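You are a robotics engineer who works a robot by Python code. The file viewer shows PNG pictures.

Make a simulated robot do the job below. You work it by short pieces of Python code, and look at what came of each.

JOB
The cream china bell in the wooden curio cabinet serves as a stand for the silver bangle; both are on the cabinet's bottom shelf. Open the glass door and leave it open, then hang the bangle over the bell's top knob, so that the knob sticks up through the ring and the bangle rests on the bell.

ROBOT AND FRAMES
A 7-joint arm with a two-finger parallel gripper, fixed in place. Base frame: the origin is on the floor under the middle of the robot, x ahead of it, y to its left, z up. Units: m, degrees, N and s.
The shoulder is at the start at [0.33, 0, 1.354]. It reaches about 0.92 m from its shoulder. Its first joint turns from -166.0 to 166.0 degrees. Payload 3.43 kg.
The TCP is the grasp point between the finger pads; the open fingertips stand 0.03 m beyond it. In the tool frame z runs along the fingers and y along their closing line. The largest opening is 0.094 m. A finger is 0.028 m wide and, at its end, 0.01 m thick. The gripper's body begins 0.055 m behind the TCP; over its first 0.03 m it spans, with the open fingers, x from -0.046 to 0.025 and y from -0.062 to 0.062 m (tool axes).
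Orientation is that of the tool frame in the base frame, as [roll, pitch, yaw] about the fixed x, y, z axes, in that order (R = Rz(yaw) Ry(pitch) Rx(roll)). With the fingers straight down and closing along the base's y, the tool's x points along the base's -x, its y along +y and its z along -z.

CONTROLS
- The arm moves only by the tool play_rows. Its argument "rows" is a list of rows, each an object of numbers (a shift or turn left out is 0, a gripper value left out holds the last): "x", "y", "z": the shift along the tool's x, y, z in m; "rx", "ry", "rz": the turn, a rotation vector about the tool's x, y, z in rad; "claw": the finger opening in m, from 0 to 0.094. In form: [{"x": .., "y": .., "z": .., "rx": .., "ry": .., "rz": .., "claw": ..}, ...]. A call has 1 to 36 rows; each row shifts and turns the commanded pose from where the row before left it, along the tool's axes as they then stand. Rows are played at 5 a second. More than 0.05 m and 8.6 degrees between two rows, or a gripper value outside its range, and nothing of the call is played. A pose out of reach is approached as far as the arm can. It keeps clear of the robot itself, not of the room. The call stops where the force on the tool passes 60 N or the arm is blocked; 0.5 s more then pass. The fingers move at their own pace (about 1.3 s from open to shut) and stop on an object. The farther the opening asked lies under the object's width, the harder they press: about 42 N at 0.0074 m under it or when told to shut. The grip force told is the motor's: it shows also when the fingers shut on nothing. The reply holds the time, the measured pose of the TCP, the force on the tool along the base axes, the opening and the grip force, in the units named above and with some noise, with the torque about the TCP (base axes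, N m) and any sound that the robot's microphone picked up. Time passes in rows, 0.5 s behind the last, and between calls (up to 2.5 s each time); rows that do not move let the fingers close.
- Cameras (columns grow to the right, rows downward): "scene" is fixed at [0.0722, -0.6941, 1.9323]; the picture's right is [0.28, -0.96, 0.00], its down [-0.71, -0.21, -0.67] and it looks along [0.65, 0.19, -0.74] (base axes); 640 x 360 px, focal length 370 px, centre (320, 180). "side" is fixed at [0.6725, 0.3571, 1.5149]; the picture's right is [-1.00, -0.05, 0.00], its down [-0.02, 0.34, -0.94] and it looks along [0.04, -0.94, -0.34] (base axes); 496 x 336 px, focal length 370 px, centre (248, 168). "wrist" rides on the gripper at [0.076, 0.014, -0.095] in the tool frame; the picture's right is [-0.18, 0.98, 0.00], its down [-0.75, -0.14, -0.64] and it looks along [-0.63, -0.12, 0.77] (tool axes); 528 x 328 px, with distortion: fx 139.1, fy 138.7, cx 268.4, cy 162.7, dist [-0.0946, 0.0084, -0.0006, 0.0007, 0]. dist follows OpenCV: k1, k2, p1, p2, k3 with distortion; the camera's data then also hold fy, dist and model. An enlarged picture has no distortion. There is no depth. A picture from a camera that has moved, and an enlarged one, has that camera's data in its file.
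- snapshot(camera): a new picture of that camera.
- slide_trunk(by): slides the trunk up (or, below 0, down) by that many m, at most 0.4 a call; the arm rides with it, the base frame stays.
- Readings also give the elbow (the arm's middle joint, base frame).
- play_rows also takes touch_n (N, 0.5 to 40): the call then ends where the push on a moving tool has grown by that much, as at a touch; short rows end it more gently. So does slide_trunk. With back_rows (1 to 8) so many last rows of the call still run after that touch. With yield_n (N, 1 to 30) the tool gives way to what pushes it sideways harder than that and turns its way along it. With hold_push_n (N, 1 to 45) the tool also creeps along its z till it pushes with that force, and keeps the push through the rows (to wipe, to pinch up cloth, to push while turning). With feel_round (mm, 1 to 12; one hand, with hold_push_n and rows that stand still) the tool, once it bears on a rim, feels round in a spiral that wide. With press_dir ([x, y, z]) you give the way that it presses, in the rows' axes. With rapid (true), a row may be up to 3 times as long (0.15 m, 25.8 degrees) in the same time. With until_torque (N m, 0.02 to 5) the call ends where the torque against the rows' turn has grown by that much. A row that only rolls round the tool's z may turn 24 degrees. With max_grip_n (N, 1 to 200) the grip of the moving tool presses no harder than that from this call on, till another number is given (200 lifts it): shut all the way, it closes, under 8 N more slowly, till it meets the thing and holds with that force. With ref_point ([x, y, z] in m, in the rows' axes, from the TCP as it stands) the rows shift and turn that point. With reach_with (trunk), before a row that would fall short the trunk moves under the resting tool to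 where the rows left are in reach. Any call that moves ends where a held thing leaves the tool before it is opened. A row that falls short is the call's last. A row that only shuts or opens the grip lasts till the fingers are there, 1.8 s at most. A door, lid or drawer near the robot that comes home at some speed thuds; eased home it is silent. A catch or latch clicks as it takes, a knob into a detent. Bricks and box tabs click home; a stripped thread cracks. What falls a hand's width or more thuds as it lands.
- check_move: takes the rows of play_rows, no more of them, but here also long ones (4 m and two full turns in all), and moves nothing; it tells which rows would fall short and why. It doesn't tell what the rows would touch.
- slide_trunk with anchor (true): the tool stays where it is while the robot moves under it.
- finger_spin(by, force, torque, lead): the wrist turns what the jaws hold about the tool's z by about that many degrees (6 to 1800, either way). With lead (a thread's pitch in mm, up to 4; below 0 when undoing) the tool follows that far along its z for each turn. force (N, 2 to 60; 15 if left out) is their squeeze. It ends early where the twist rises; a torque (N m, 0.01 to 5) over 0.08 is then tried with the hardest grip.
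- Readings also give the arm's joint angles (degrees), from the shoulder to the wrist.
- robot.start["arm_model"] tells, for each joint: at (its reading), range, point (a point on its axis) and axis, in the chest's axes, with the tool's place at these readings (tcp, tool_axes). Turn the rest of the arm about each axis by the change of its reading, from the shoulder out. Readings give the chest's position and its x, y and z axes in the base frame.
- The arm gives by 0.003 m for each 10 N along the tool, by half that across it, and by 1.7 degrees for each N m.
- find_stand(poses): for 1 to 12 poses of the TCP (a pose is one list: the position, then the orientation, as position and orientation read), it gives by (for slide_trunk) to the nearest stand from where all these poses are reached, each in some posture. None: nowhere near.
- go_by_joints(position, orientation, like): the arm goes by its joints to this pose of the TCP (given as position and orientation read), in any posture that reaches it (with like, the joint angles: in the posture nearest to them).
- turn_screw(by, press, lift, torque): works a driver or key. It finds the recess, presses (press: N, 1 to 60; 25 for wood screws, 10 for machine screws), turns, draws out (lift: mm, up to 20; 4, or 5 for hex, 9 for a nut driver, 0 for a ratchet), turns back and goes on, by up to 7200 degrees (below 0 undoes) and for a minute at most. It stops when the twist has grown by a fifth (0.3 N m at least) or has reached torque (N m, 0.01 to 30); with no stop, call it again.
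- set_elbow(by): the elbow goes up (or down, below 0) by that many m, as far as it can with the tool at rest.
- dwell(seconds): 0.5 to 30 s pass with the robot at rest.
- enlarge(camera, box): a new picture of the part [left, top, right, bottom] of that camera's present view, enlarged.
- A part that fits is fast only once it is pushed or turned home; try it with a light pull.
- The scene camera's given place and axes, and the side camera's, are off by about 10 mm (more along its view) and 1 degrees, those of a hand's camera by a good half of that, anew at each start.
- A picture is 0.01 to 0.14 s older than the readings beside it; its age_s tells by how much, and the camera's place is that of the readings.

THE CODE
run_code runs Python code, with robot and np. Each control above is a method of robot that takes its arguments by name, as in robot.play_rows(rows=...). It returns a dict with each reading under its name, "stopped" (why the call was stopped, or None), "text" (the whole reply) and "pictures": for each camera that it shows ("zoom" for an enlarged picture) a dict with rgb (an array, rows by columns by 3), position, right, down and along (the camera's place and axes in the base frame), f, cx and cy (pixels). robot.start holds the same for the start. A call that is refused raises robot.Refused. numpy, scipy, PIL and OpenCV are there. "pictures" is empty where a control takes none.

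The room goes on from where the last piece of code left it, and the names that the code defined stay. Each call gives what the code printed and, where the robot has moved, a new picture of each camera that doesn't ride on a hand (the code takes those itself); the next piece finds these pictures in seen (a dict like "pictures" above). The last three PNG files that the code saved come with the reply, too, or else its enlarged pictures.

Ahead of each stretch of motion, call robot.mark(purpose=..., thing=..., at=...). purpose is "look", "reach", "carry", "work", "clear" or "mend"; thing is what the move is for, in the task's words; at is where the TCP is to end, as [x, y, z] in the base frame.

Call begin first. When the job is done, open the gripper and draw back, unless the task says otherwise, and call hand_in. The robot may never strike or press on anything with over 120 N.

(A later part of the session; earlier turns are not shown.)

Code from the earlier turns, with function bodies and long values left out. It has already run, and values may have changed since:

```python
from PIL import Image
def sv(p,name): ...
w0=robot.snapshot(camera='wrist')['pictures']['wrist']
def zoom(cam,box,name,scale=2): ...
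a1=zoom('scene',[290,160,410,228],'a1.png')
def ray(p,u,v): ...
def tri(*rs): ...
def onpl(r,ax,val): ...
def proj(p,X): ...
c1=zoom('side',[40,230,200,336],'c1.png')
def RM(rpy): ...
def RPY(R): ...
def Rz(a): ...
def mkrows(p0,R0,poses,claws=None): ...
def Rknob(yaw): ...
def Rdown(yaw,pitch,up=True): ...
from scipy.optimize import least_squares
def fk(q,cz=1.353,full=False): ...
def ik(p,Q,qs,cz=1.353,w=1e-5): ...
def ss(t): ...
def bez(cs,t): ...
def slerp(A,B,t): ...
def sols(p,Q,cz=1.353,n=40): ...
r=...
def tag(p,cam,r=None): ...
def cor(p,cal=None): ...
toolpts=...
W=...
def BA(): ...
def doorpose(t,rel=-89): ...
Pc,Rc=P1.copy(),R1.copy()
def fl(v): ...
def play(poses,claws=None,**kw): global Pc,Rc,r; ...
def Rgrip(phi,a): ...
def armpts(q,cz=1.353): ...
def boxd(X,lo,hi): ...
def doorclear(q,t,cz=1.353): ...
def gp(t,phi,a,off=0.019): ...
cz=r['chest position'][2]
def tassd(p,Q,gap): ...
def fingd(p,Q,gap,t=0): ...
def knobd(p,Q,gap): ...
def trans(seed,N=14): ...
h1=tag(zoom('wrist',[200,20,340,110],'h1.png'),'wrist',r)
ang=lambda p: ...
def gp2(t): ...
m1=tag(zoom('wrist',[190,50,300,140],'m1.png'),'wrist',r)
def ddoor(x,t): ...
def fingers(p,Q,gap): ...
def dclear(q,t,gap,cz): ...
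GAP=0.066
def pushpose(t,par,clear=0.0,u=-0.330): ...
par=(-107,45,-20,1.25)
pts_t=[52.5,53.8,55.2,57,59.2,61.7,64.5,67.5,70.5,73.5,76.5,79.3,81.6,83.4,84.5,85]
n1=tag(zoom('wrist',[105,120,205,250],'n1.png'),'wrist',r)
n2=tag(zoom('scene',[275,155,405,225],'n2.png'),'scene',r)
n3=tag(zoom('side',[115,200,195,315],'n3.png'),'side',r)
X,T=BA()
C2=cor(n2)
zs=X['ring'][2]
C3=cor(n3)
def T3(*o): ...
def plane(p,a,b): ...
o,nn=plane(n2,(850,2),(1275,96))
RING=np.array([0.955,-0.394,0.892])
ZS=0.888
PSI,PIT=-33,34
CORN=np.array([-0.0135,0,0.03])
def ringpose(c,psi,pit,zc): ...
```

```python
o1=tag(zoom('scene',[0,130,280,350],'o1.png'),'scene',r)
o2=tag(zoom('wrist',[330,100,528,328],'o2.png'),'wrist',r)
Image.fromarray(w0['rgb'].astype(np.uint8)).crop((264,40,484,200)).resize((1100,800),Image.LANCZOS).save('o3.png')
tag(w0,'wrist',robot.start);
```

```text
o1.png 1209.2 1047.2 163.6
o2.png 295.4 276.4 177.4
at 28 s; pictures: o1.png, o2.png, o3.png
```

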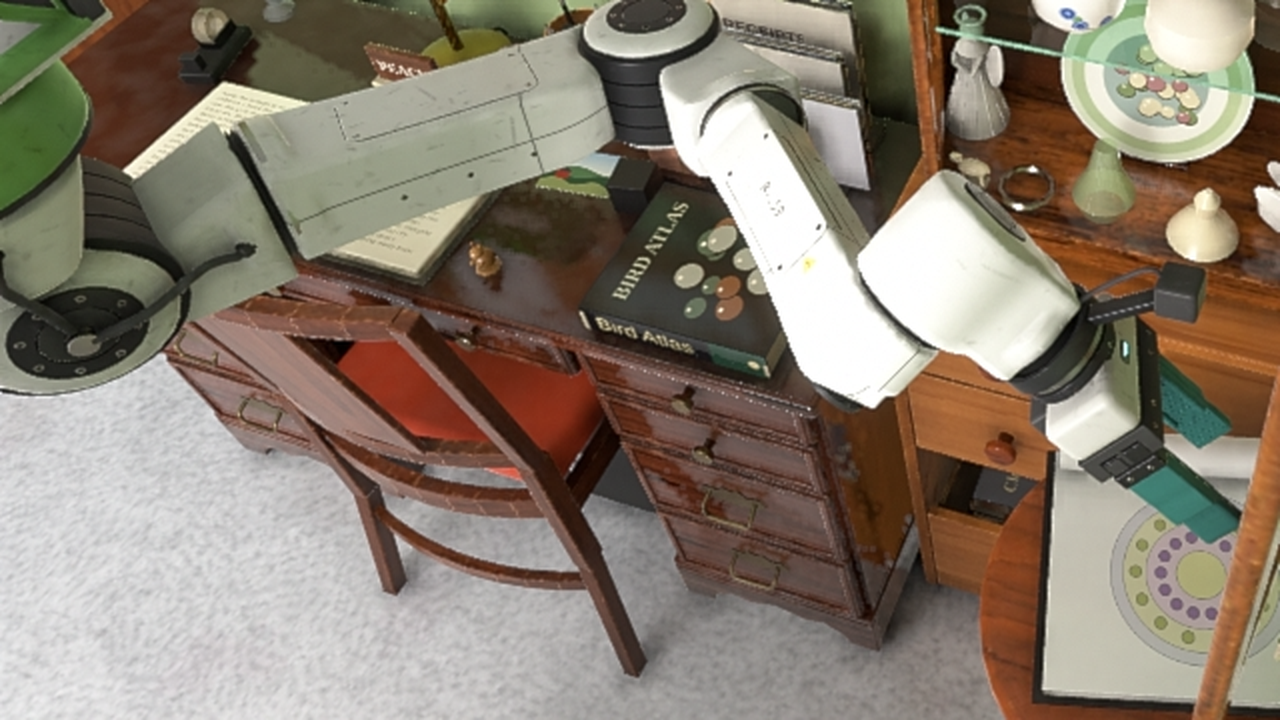

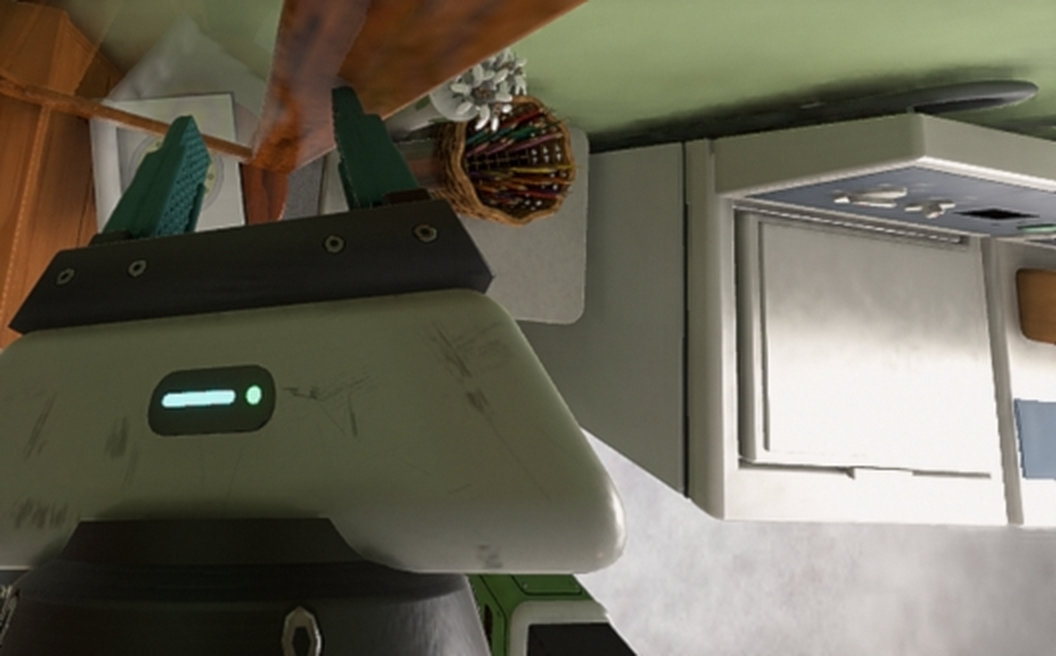

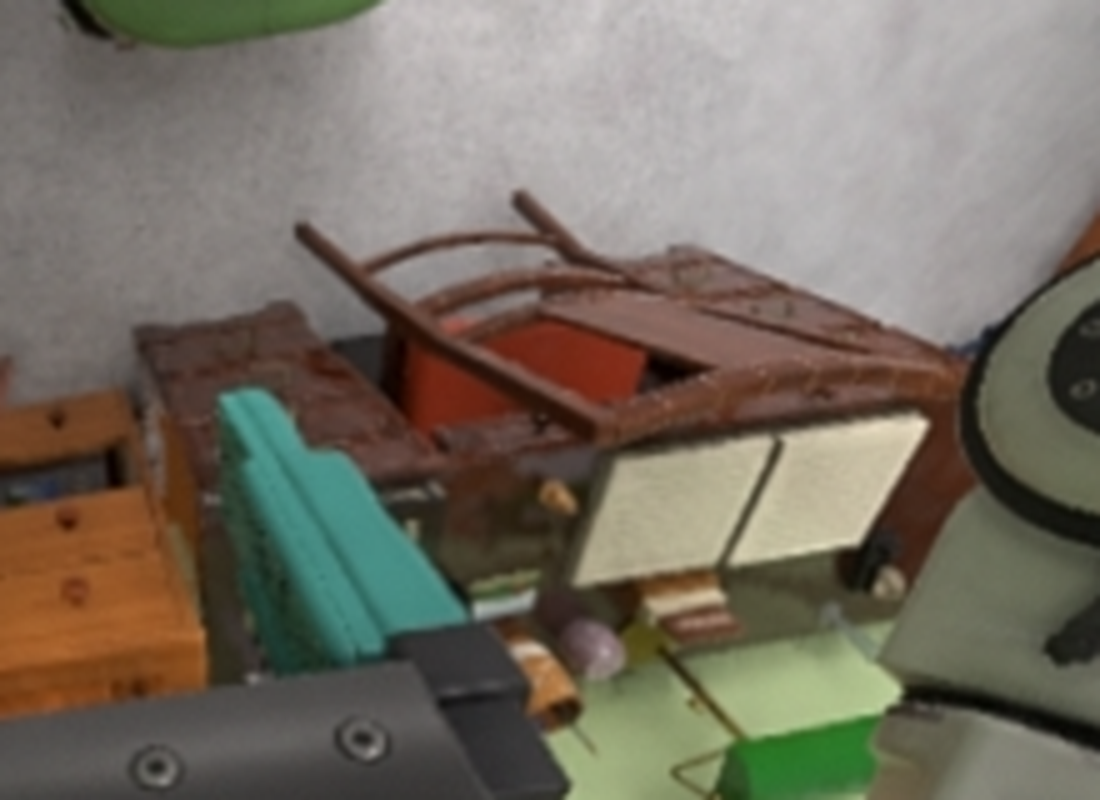

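```python
print('chair top',T3((o1,408,312),(w0,264+598/5,40+432/5)))
print('brass',T3((o1,484,260),(w0,264+557/5,40+497/5)))
print('chair foot',T3((o1,635,672),(w0,264+303/5,40+226/5)))
DROP=0.27
GP,GR=ringpose(RING,PSI,PIT,ZS)
hh=np.array([np.cos(np.radians(PSI)),np.sin(np.radians(PSI)),0])
S1=GP-0.10*hh+[0,0,0.065+DROP];print(S1)
N=14
way=[]
for i in range(1,N+1):
    s=0.7*ss(i/N)+0.3*i/N;way.append((bez([Pc,Pc+[0.02,0.12,0],S1+[-0.14,-0.03,0],S1],s),slerp(Rc,GR,s)))
q=np.array(r['joint angles'])
for p,Q in way:
    q,e=ik(p,Q,q,cz);A=armpts(q,cz);print(p,q.round(0),round(e,3),min(dclear(q,86,GAP,cz).values()),round(max(x[0]+rad for v in A.values() for x,rad in v),3))
rows=mkrows(Pc,Rc,way);print(max(np.linalg.norm([x['x'],x['y'],x['z']]) for x in rows),robot.check_move(rows=rows)['text'])
```

```text
chair top (array([0.6225, 0.2014, 0.8464]), [np.float64(0.00598914039826243), np.float64(0.0059891403982624564)])
brass (array([0.7456, 0.2195, 0.7865]), [np.float64(0.00201364267306878), np.float64(0.002013642673068694)])
chair foot (array([ 0.5808,  0.1549, -0.0347]), [np.float64(0.00033492955214470813), np.float64(0.0003349295521447529)])
[ 0.84   -0.3557  1.251 ]
[ 0.4697 -0.6521  1.2524] [ 30.  84.  83. 106. 130.  69. -73.] 0.0 0.017 0.7
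[ 0.4759 -0.6335  1.2524] [ 28.  84.  84. 110. 132.  72. -76.] 0.0 0.035 0.708
[ 0.4877 -0.6087  1.2523] [ 25.  83.  85. 115. 134.  75. -79.] 0.0 0.059 0.719
[ 0.5069 -0.5789  1.2522] [ 21.  83.  85. 120. 136.  78. -82.] 0.0 0.088 0.732
[ 0.534  -0.5455  1.2521] [ 16.  83.  86. 125. 138.  81. -83.] 0.0 0.122 0.745
[ 0.5684 -0.5105  1.2519] [ 10.  83.  87. 129. 139.  83. -84.] 0.0 0.158 0.757
[ 0.6086 -0.4759  1.2517] [  3.  82.  88. 132. 141.  84. -83.] 0.0 0.195 0.766
[ 0.6522 -0.4438  1.2515] [ -3.  82.  89. 133. 143.  83. -82.] 0.0 0.229 0.769
[ 0.6962 -0.4159  1.2513] [ -9.  82.  89. 132. 145.  82. -80.] 0.0 0.259 0.769
[ 0.7377 -0.3933  1.2512] [-13.  82.  90. 130. 146.  80. -78.] 0.0 0.285 0.767
[ 0.7744 -0.3767  1.2511] [-15.  82.  90. 127. 148.  78. -76.] 0.0 0.304 0.792
[ 0.8044 -0.3655  1.251 ] [-16.  81.  90. 124. 149.  77. -75.] 0.0 0.317 0.817
[ 0.8265 -0.3589  1.251 ] [-17.  81.  90. 121. 150.  76. -75.] 0.0 0.325 0.836
[ 0.84   -0.3557  1.251 ] [-17.  81.  90. 119. 151.  75. -75.] 0.0 0.33 0.847
0.0541021780129681 every row is in reach
at 28 s; pictures: scene, side
```

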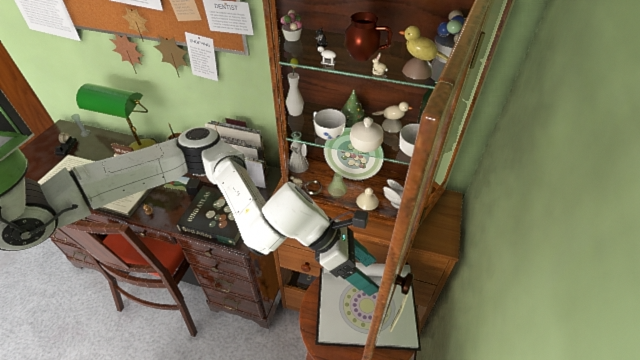

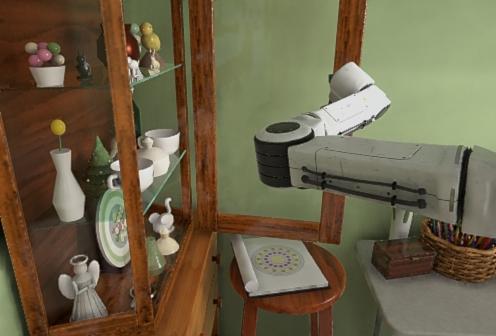

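```python
N=16;way=[]
for i in range(1,N+1):
    s=0.7*ss(i/N)+0.3*i/N;way.append((bez([Pc,Pc+[0.02,0.12,0],S1+[-0.14,-0.03,0],S1],s),slerp(Rc,GR,s)))
robot.mark(purpose='reach',thing='silver bangle',at=fl(S1-[0,0,DROP]))
play(way,[None,None]+[0.022]*(N-2))
if not r['stopped']:
    r=robot.slide_trunk(by=-DROP);print(r['text'])
    Pc=Pc-[0,0,DROP];cz=r['chest position'][2]
p1=tag(zoom('wrist',[190,70,370,200],'p1.png'),'wrist',r)
p2=tag(zoom('scene',[255,150,395,230],'p2.png'),'scene',r)
p3=robot.snapshot(camera='wrist')['pictures']['wrist'];tag(p3,'wrist',r)
Image.fromarray(p3['rgb'].astype(np.uint8)).resize((1056,656),Image.LANCZOS).save('p3.png')
print(Pc,proj(cor(p1),RING))
```

```text
t: 32.1
position: [0.8436, -0.3588, 1.2502]
orientation: [179.9, -56.1, -33.7]
wrist_force: [-0.6, -0.3, -0.3]
wrist_torque: [-0.02, 0.02, -0.04]
finger_gap: 0.022
finger_force: 0.1
joint angles: [-16.7, 80.9, 90.0, 118.3, 151.0, 74.0, -73.4]
elbow: [0.6904, 0.0685, 1.2959]
joints allow a turn about the tool's z of: [120.0, -130.0]
trunk travel left (down, up): [-0.549, 0.061]
chest position: [0.3296, 0.0001, 1.3533]
chest axes: [[1.0, 0.0, -0.0002], [0.0, 1.0, 0.0], [0.0002, 0.0, 1.0]]
t: 35.9
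position: [0.8446, -0.3586, 0.9817]
orientation: [179.9, -56.2, -33.8]
wrist_force: [0.4, 0.5, -0.3]
wrist_torque: [0.01, -0.01, 0.02]
finger_gap: 0.022
finger_force: 0.1
joint angles: [-16.7, 81.3, 90.5, 118.2, 151.0, 73.6, -74.0]
elbow: [0.6926, 0.0647, 1.0296]
trunk travel left (down, up): [-0.279, 0.331]
chest position: [0.3296, 0.0008, 1.0841]
chest axes: [[1.0, 0.0, -0.0002], [0.0, 1.0, 0.0], [0.0002, 0.0, 1.0]]
p1.png 639.0 464.4 473.6
p2.png 3325.2 595.0 270.0
[ 0.8436 -0.3588  0.9802] [376.592  251.5148]
at 36 s; pictures: scene, side, p1.png, p2.png, p3.png
```

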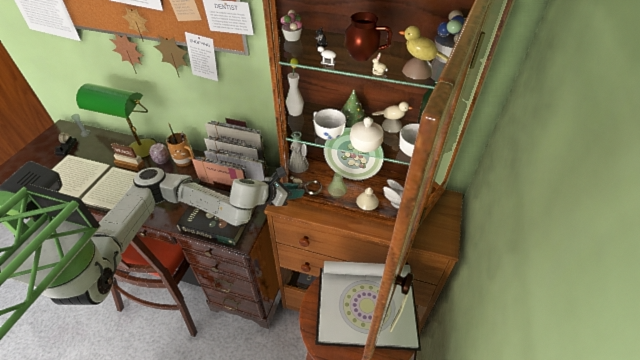

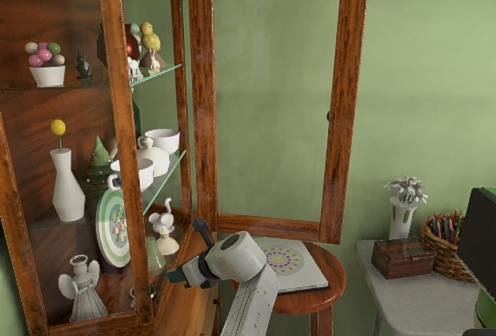

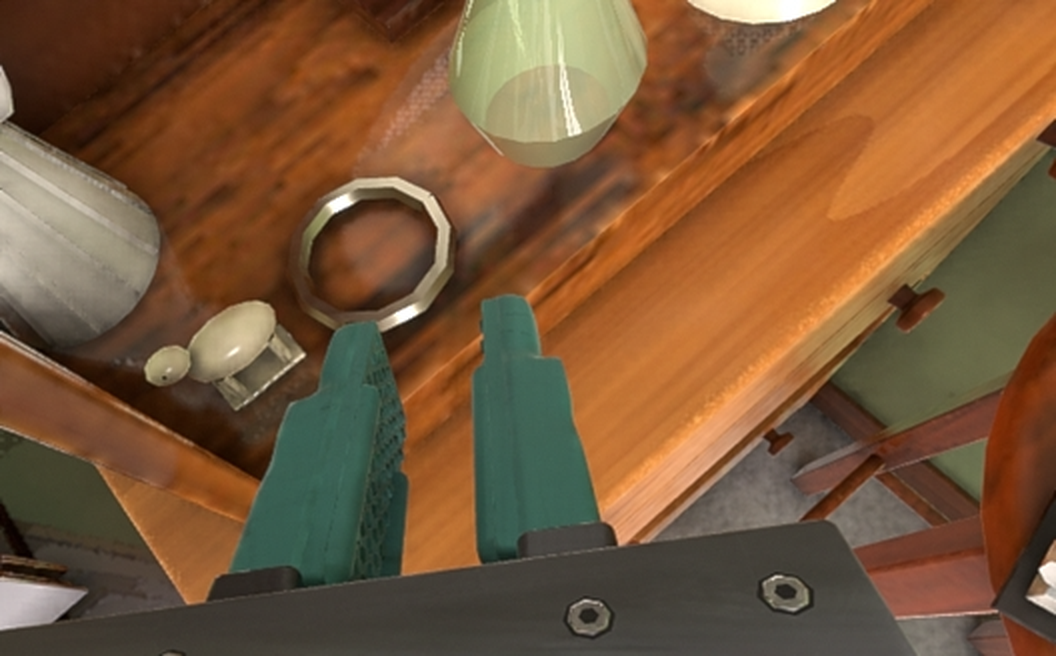

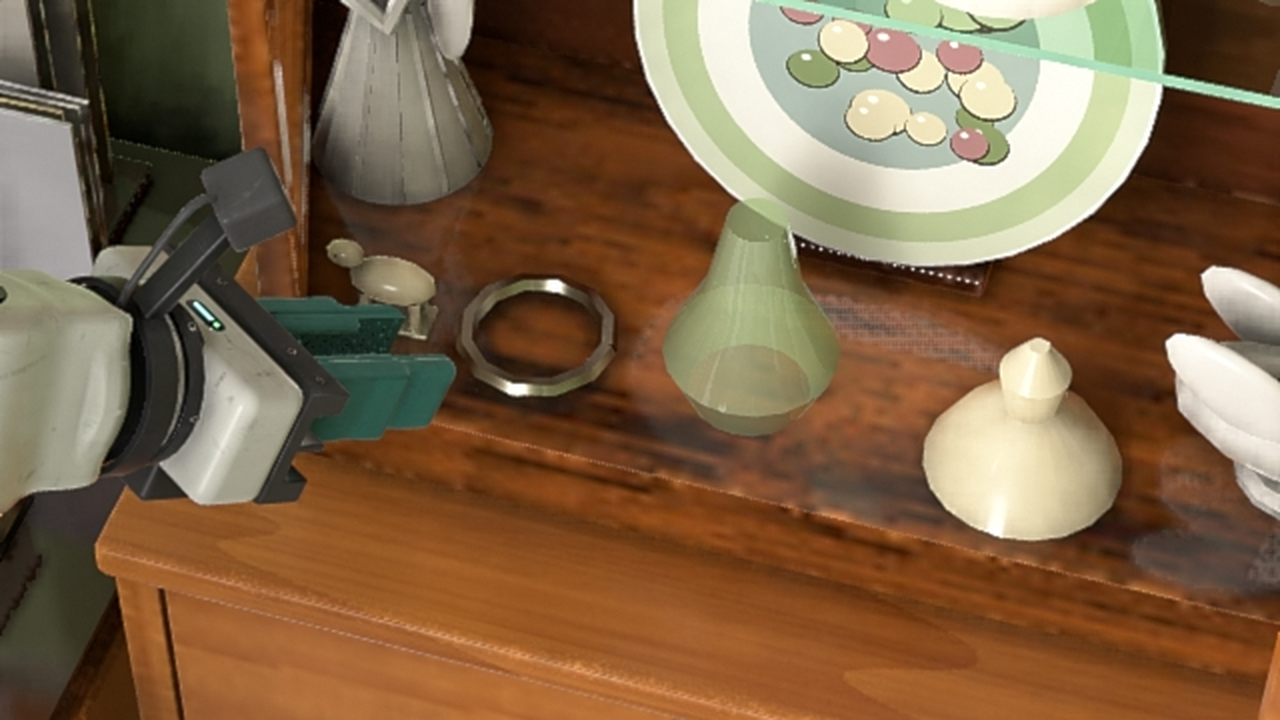

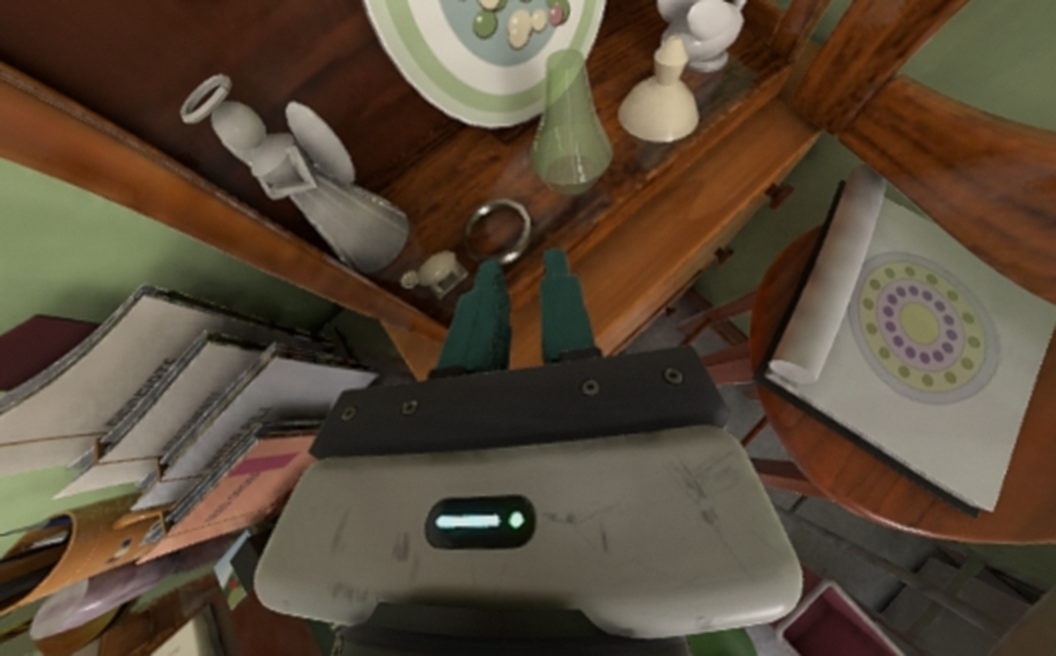

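```python
p4=tag(zoom('wrist',[222,90,282,140],'p4.png'),'wrist',r)
p5=tag(zoom('wrist',[255,0,385,100],'p5.png'),'wrist',r)
p6=tag(zoom('side',[125,205,255,320],'p6.png'),'side',r)
for uv in [(357,189),(394,185),(427,199),(445,227),(442,265),(420,300),(300,248),(322,212)]:
    x=onpl(ray(cor(p1),*uv),2,0.892);d=x-RING;print(x,np.linalg.norm(d),np.degrees(np.arctan2(d[1],d[0])))
```

```text
p4.png 1726.4 740.2 940.0
p5.png 629.0 226.2 946.6
p6.png 2159.0 835.0 -216.2
[ 0.9835 -0.4062  0.892 ] 0.031037619685828695 -23.183495744580075
[ 0.9736 -0.4177  0.892 ] 0.030163130646620233 -51.929777945910175
[ 0.9586 -0.4227  0.892 ] 0.02891086711271027 -82.79950933500204
[ 0.9437 -0.4195  0.892 ] 0.02785980600376189 -113.98823242909295
[ 0.9318 -0.408   0.892 ] 0.027095571785718208 -148.79459382723894
[ 0.9265 -0.3928  0.892 ] 0.02852545023176337 177.5082026139833
[ 0.9792 -0.3733  0.892 ] 0.031804723227130294 40.5204248776911
[ 0.9858 -0.3896  0.892 ] 0.031098483158430775 8.060050406805518
at 36 s; pictures: p4.png, p5.png, p6.png
```

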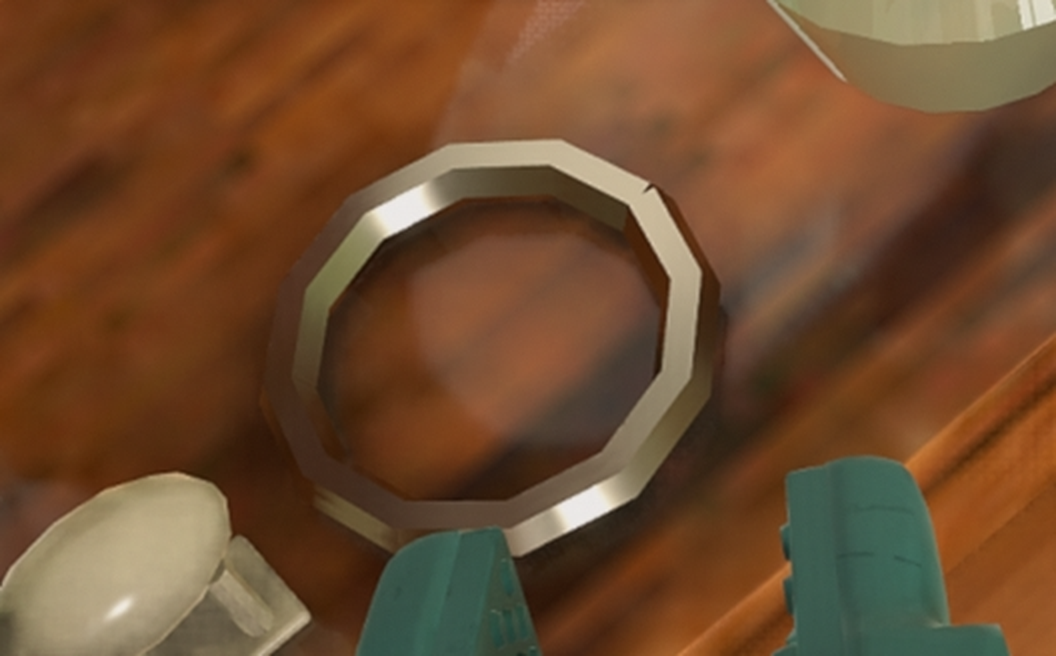

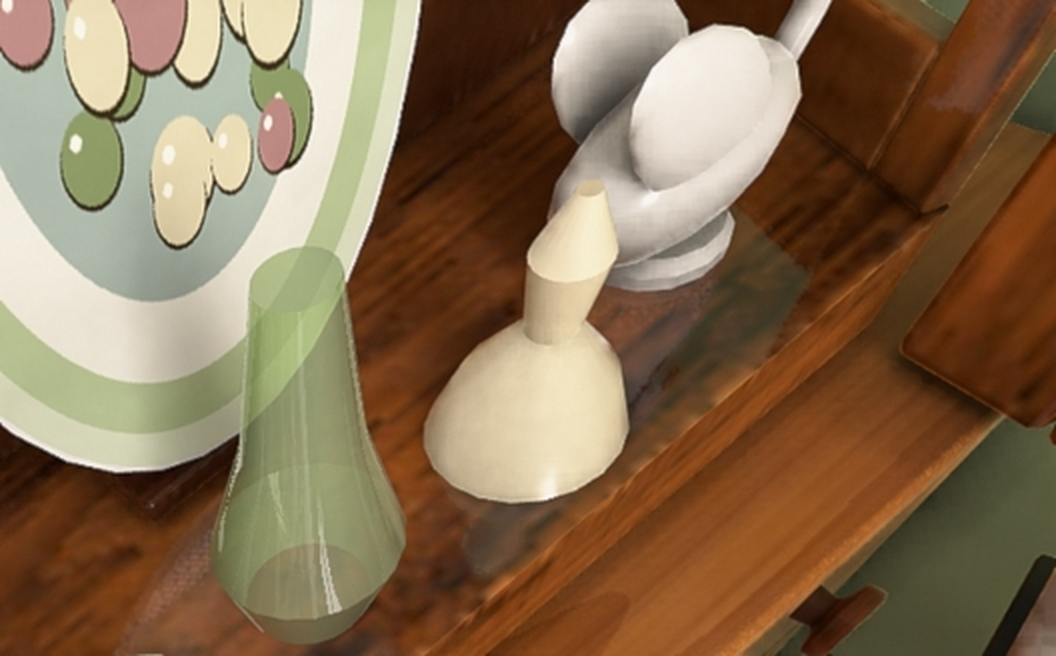

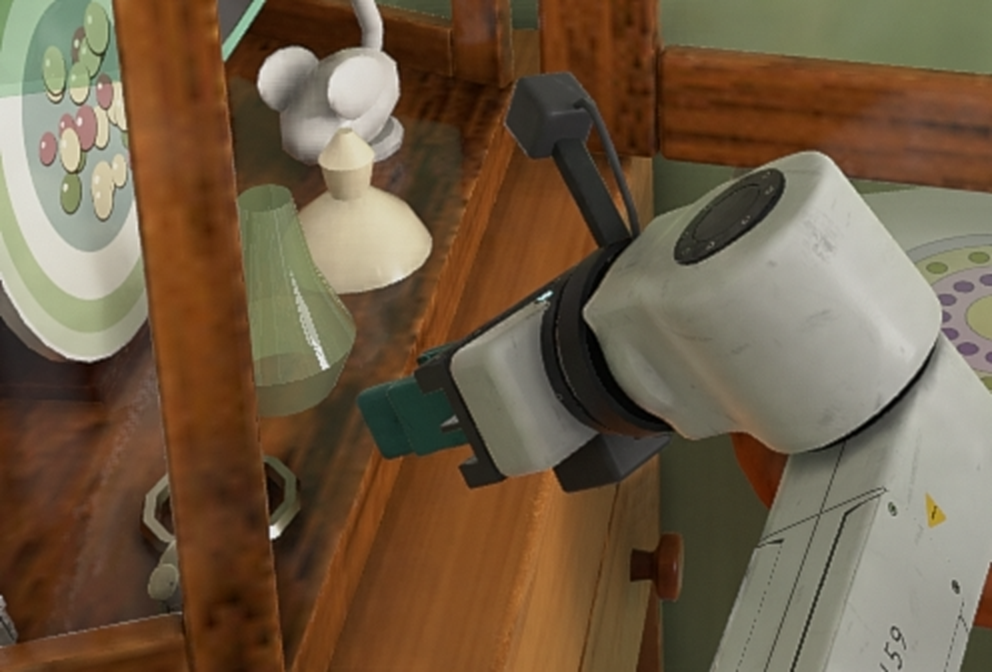

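```python
W['bell top'].append((p5,590,188));W['vase top'].append((p5,298,279));W['pink'].append((p5,276,135));W['green'].append((p5,91,160))
W['sheep head'].append((p1,167,366));W['ring notch']=[(p4,652,187),(p2,611,343),(a1,341,307)]
W['ring'].append((p1,374,255));W['vase base']=[(n2,613,392),(p1,547,114),(n3,497,413)];W.pop('bell base')
for n,uv in zip(('s1','s2'),((786,593),(589,616))): toolpts[n].append((p1,*uv))
for n,uv in zip(('s1','s2'),((320,380),(292,351))): toolpts[n].append((p2,*uv))
X,T=BA()
for k in ('bell top','vase top','ring','ring notch','sheep head','vase base','chest FR','knob'):print(k,X[k])
zt=X['ring notch'][2]
V=np.array([onpl(ray(cor(p4),*uv),2,zt) for uv in [(455,142),(560,139),(652,186),(700,266),(692,376),(626,470),(510,529)]])
cc=least_squares(lambda c:np.linalg.norm(V[:,:2]-c[:2],axis=1)-c[2],[.955,-.394,.03]).x;print(cc,np.degrees(np.arctan2(V[:,1]-cc[1],V[:,0]-cc[0])),V[3:5])
def vline(*obs):
    rs_=[]
    for p,u,v in obs:
        o,d=ray(cor(p),u,v);d=d*[1,1,0];rs_.append((o*[1,1,0],d/np.linalg.norm(d)))
    return tri(*rs_)[0]
print('post',vline((p1,130,402),(p2,294,250)),vline((p1,130,402),(p2,309,250)))
print('body y',[ (lambda o,d:o+d*(0.024-o[0])/d[0])(p3['R'].T@(ray(cor(p3),u,v)[0]-p3['P']),p3['R'].T@ray(cor(p3),u,v)[1]) for u,v in((157,225),(130,290),(400,290))])
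```

```text
rms 0.7516746546853963 3.4055888583301677
{'scene': array([ 0.0058,  0.0041,  0.0167,  0.0136, -0.0173, -0.0074]), 'side': array([ 0.0056,  0.0029, -0.0003, -0.0102,  0.0101, -0.0042]), 'wrist': array([ 0.0042,  0.0046, -0.0048, -0.0044,  0.001 ,  0.012 ])}
bell top [ 0.9503 -0.5988  0.959 ]
vase top [ 0.9556 -0.4847  0.9882]
ring [ 0.955  -0.3931  0.8924]
ring notch [ 0.9554 -0.4247  0.8957]
sheep head [ 0.9498 -0.3118  0.9228]
vase base [ 0.9543 -0.4837  0.8891]
chest FR [ 0.829  -0.9348  0.8437]
knob [ 0.8503 -0.3585  1.2698]
[ 0.9558 -0.3926  0.0324] [ -31.6589  -60.0909  -90.2733 -118.3738 -149.5186 -178.5735  149.8308] [[ 0.9404 -0.4211  0.8957]
 [ 0.9278 -0.4091  0.8957]]
post [ 0.9    -0.3124  0.    ] [ 0.9664 -0.2881  0.    ]
body y [array([ 0.024 , -0.0443, -0.0747]), array([ 0.024 , -0.0416, -0.1005]), array([ 0.024 ,  0.0431, -0.1007])]
at 36 s; pictures: none, as the robot has not moved
```

```python
PSI,PIT=-37.5,35
GR=Rdown(PSI,PIT);g=np.array([0.9358,-0.4149,0.888]);GP=g-GR@CORN
Pc,Rc=np.array(r['position']),RM(r['orientation'])
A1=GP+[0,0,0.016]
N=8;way=[]
for i in range(1,N+1):
    s=0.7*ss(i/N)+0.3*i/N;way.append((bez([Pc,A1+[-0.02,0.008,0.025],A1],s),slerp(Rc,GR,s)))
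robot.mark(purpose='reach',thing='silver bangle',at=fl(GP))
play(way)
from PIL import ImageDraw
def overlay(p,name,sets):
    im=Image.fromarray(p['rgb'].astype(np.uint8));d=ImageDraw.Draw(im)
    for col,P_ in sets:
        for x in P_:
            u,v=proj(cor(p),x);d.ellipse([u-2,v-2,u+2,v+2],fill=col)
    im.save(name)
circ=lambda c,rad:[np.array(c)+[rad*np.cos(a),rad*np.sin(a),0] for a in np.radians(np.arange(0,360,30))]
u1=tag(zoom('wrist',[195,105,305,185],'u1.png'),'wrist',r)
u2=tag(zoom('scene',[270,155,360,215],'u2.png'),'scene',r)
u3=tag(zoom('side',[115,240,215,325],'u3.png'),'side',r)
overlay(u1,'u1.png',[('red',circ([0.9555,-0.393,0.8957],0.032))])
```

```text
t: 37.8
position: [0.9218, -0.4069, 0.9328]
orientation: [-179.8, -55.1, -37.3]
wrist_force: [-0.1, 0.1, -0.6]
wrist_torque: [-0.02, 0.01, -0.01]
finger_gap: 0.022
finger_force: 0.1
joint angles: [-9.3, 78.8, 91.6, 96.7, 149.2, 58.4, -64.7]
elbow: [0.6941, 0.0223, 1.0072]
joints allow a turn about the tool's z of: [300.0, -140.0]
trunk travel left (down, up): [-0.279, 0.331]
chest position: [0.3296, 0.0008, 1.084]
chest axes: [[1.0, 0.0, -0.0002], [0.0, 1.0, 0.0], [0.0002, 0.0, 1.0]]
u1.png 1093.0 683.0 475.4
u2.png 4433.8 700.0 300.0
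u3.png 2921.0 1152.2 -569.2
at 38 s; pictures: scene, side, u2.png, u3.png, u1.png
```

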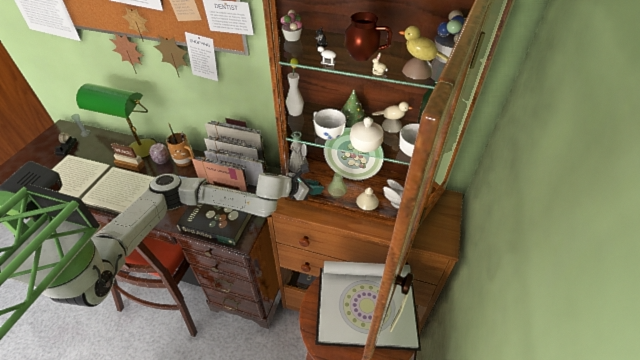

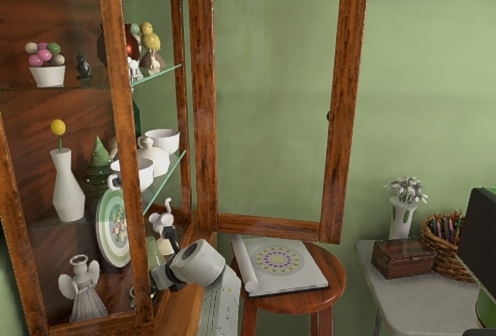

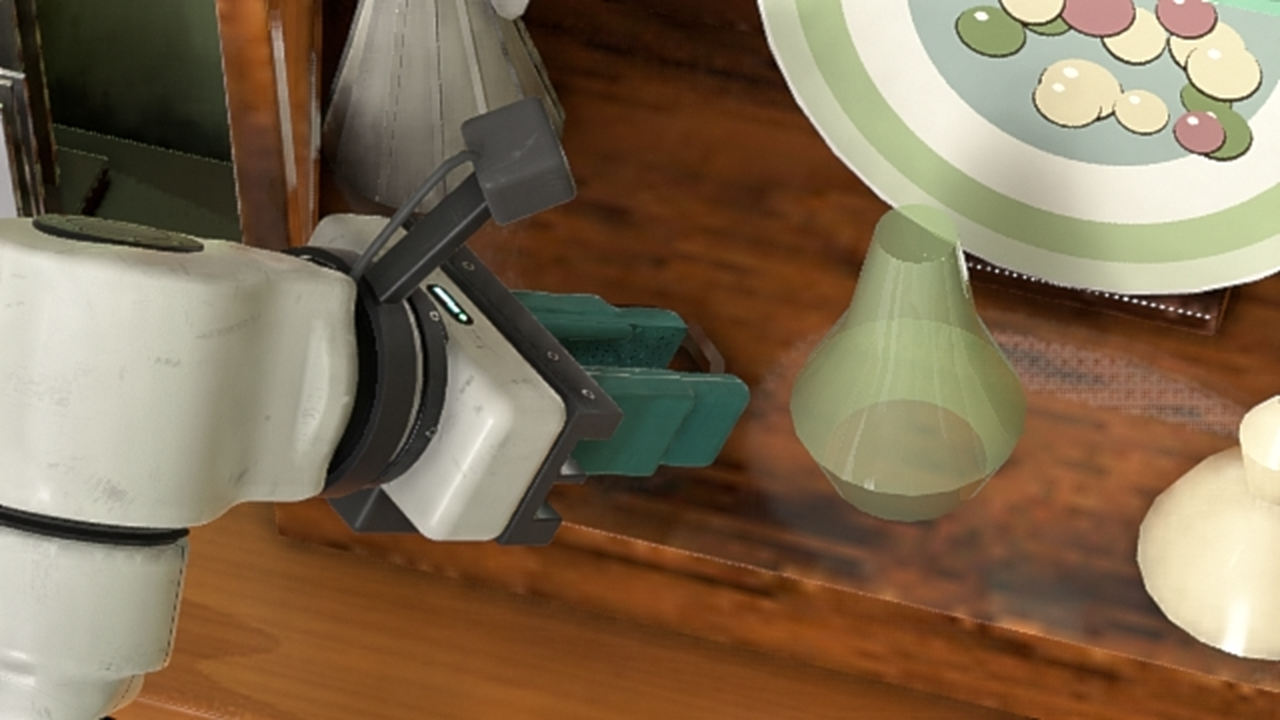

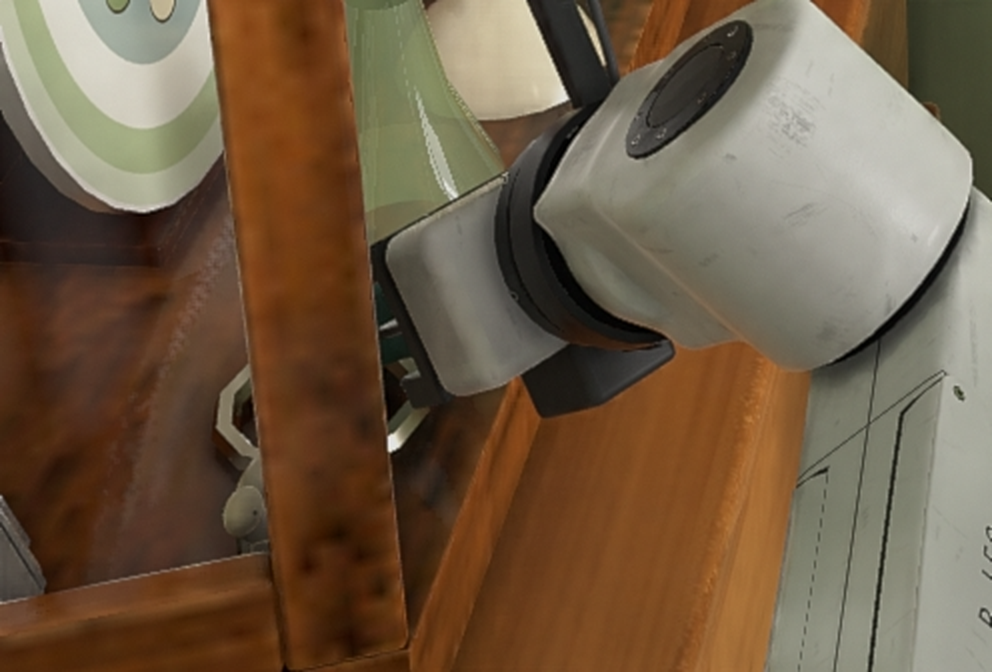

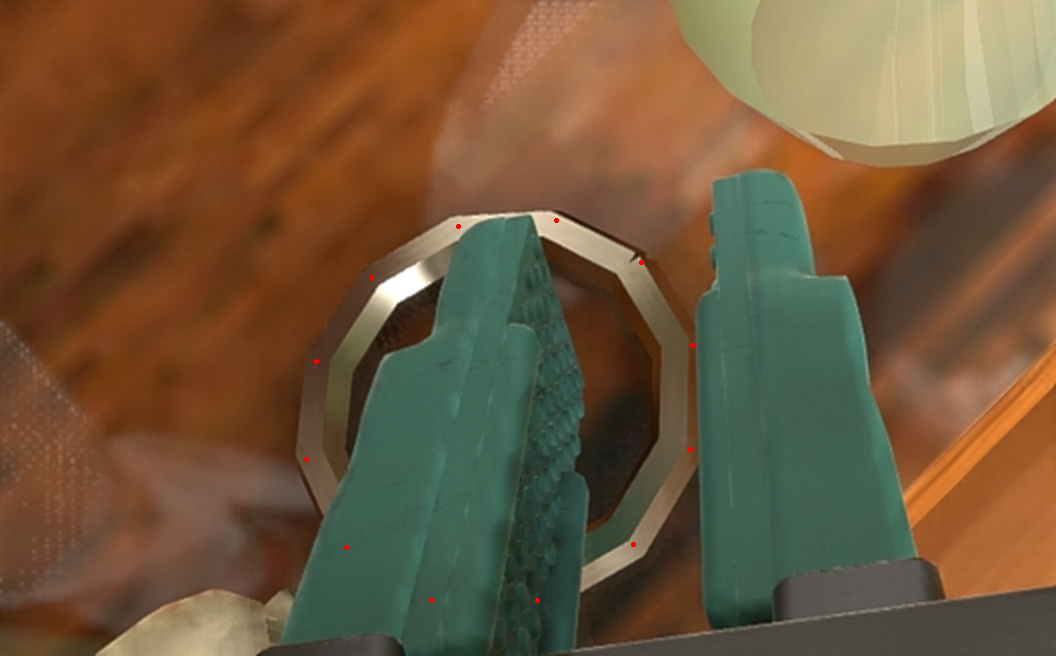

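```python
base=Pc.copy()
play([(base-[0,0,d],Rc) for d in (0.005,0.009,0.012,0.0135,0.0148,0.016,0.017,0.018,0.019,0.020,0.021)],touch_n=2.5)
print('corner',np.array(r['position'])+RM(r['orientation'])@CORN)
u1=tag(zoom('wrist',[195,105,305,185],'u1.png'),'wrist',r)
u2=tag(zoom('scene',[280,165,360,215],'u2.png'),'scene',r)
```

```text
t: 39.5
position: [0.9226, -0.4052, 0.9189]
orientation: [-179.9, -55.1, -37.2]
wrist_force: [0.4, 1.2, 0.6]
wrist_torque: [-0.03, -0.01, -0.01]
finger_gap: 0.022
finger_force: 0.0
joint angles: [-9.4, 78.0, 92.9, 96.3, 150.7, 57.3, -65.8]
elbow: [0.6962, 0.0227, 1.0028]
joints allow a turn about the tool's z of: [300.0, -140.0]
trunk travel left (down, up): [-0.279, 0.331]
chest position: [0.3307, 0.001, 1.0837]
chest axes: [[1.0, 0.0, -0.0002], [0.0, 1.0, 0.0], [0.0002, 0.0, 1.0]]
stopped in row 6: the force on the tool changed by as much as was asked; the commanded pose now lies on the row's line, as far along as the tool got
corner [ 0.9361 -0.4154  0.8907]
u1.png 1093.0 683.0 475.4
u2.png 5320.4 640.0 216.0
at 40 s; pictures: scene, side, u1.png, u2.png
```

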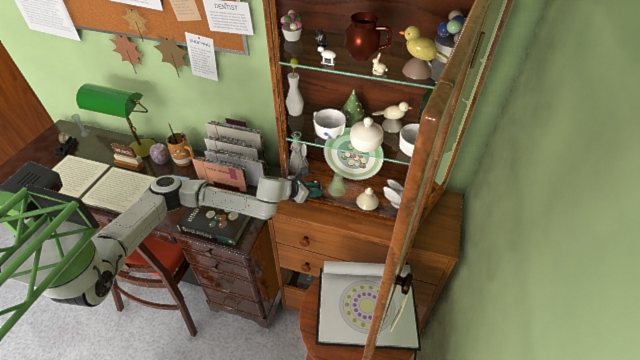

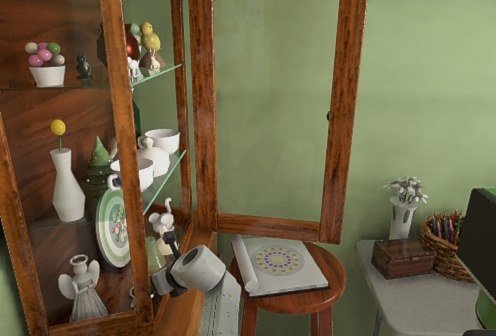

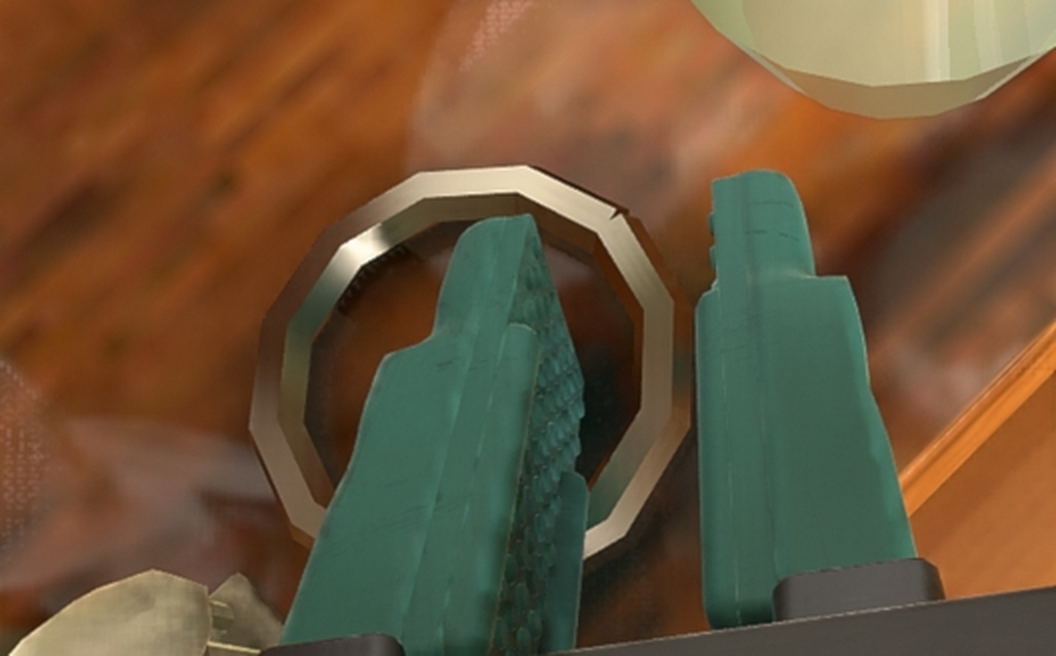

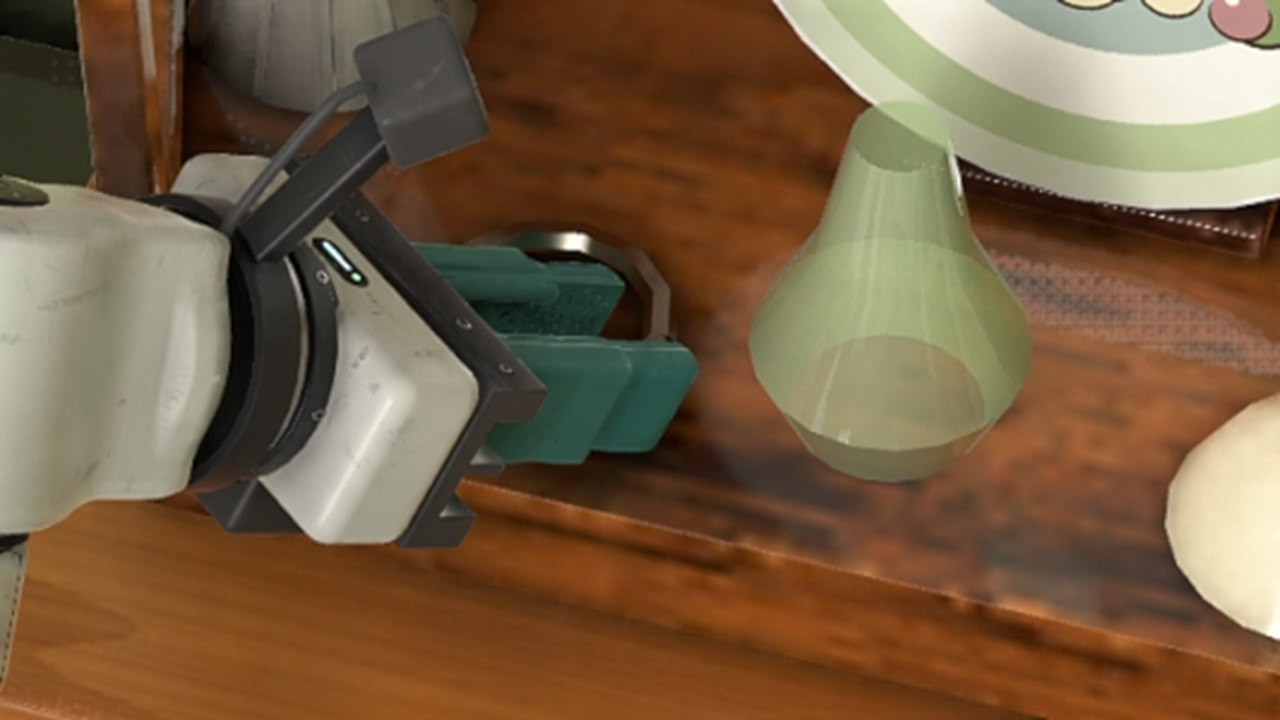

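```python
hh=np.array([np.cos(np.radians(PSI)),np.sin(np.radians(PSI)),0]);ll=np.array([-hh[1],hh[0],0])
cn=np.array(r['position'])+RM(r['orientation'])@CORN
for uv in [(668,305),(665,415),(615,220)]:
    d=onpl(ray(cor(u1),*uv),2,0.894)-cn;print(d@hh,d@ll)
print(proj(cor(u1),cn+0.011*ll),proj(cor(u1),cn-0.011*ll),proj(cor(u1),u1['P']+u1['R']@[.013,-.011,.03]),proj(cor(u1),u1['P']+u1['R']@[.013,.011,.03]))
print(T3((u1,620,208),(p4,652,187),(p2,611,343)))
```

```text
0.007240047308983699 -0.0003483450893408938
-0.009127979089629588 0.0019100011646276834
0.022100568493658792 0.005993482162255842
[601.0769 372.3789] [749.9404 347.8215] [551.9081 209.2465] [717.625  177.6942]
(array([ 0.9559, -0.4248,  0.8967]), [np.float64(0.0007809702873599313), np.float64(0.0009338438513094721), np.float64(0.00038893296385545696)])
at 40 s; pictures: none, as the robot has not moved
```

```python
robot.mark(purpose='reach',thing='silver bangle',at=fl(Pc))
play([(Pc,Rc)],[0.0],max_grip_n=20)
u1=tag(zoom('wrist',[195,105,305,185],'u1.png'),'wrist',r)
GRIP=Pc.copy()
if r['finger_gap']>0.002:
    robot.mark(purpose='carry',thing='silver bangle',at=fl(GRIP+[0,0,0.022]-0.005*hh))
    play([(GRIP+[0,0,z]-b*hh,Rc) for z,b in ((0.003,0),(0.009,0.001),(0.016,0.003),(0.022,0.005))])
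u2=tag(zoom('wrist',[195,105,305,185],'u2.png'),'wrist',r)
u3=tag(zoom('side',[115,240,215,325],'u3.png'),'side',r)
```

```text
t: 41.5
position: [0.9226, -0.405, 0.9191]
orientation: [-179.7, -55.2, -37.5]
wrist_force: [0.5, 0.9, 2.4]
mean force: [-0.07, -0.08, 1.58]
wrist_torque: [0.02, -0.02, 0.01]
finger_gap: 0.0064
finger_force: 33.3
joint angles: [-9.5, 78.0, 92.9, 96.3, 150.7, 57.3, -65.7]
elbow: [0.6945, 0.0236, 1.006]
joints allow a turn about the tool's z of: [300.0, -140.0]
trunk travel left (down, up): [-0.279, 0.331]
chest position: [0.3307, 0.001, 1.0838]
chest axes: [[1.0, 0.0, -0.0002], [0.0, 1.0, 0.0], [0.0002, 0.0, 1.0]]
u1.png 1093.0 683.0 475.4
t: 42.5
position: [0.9175, -0.4027, 0.94]
orientation: [-179.7, -55.2, -37.5]
wrist_force: [-0.2, 0.9, -0.1]
wrist_torque: [0.01, 0.05, 0.02]
finger_gap: 0.0064
finger_force: 32.6
joint angles: [-10.0, 79.7, 91.5, 98.5, 148.6, 59.3, -65.3]
elbow: [0.6958, 0.0233, 1.0159]
joints allow a turn about the tool's z of: [160.0, -140.0]
trunk travel left (down, up): [-0.279, 0.331]
chest position: [0.3307, 0.001, 1.0838]
chest axes: [[1.0, 0.0, -0.0002], [0.0, 1.0, 0.0], [0.0002, 0.0, 1.0]]
u2.png 1093.0 683.0 475.4
u3.png 2921.0 1152.2 -569.2
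at 43 s; pictures: scene, side, u1.png, u2.png, u3.png
```

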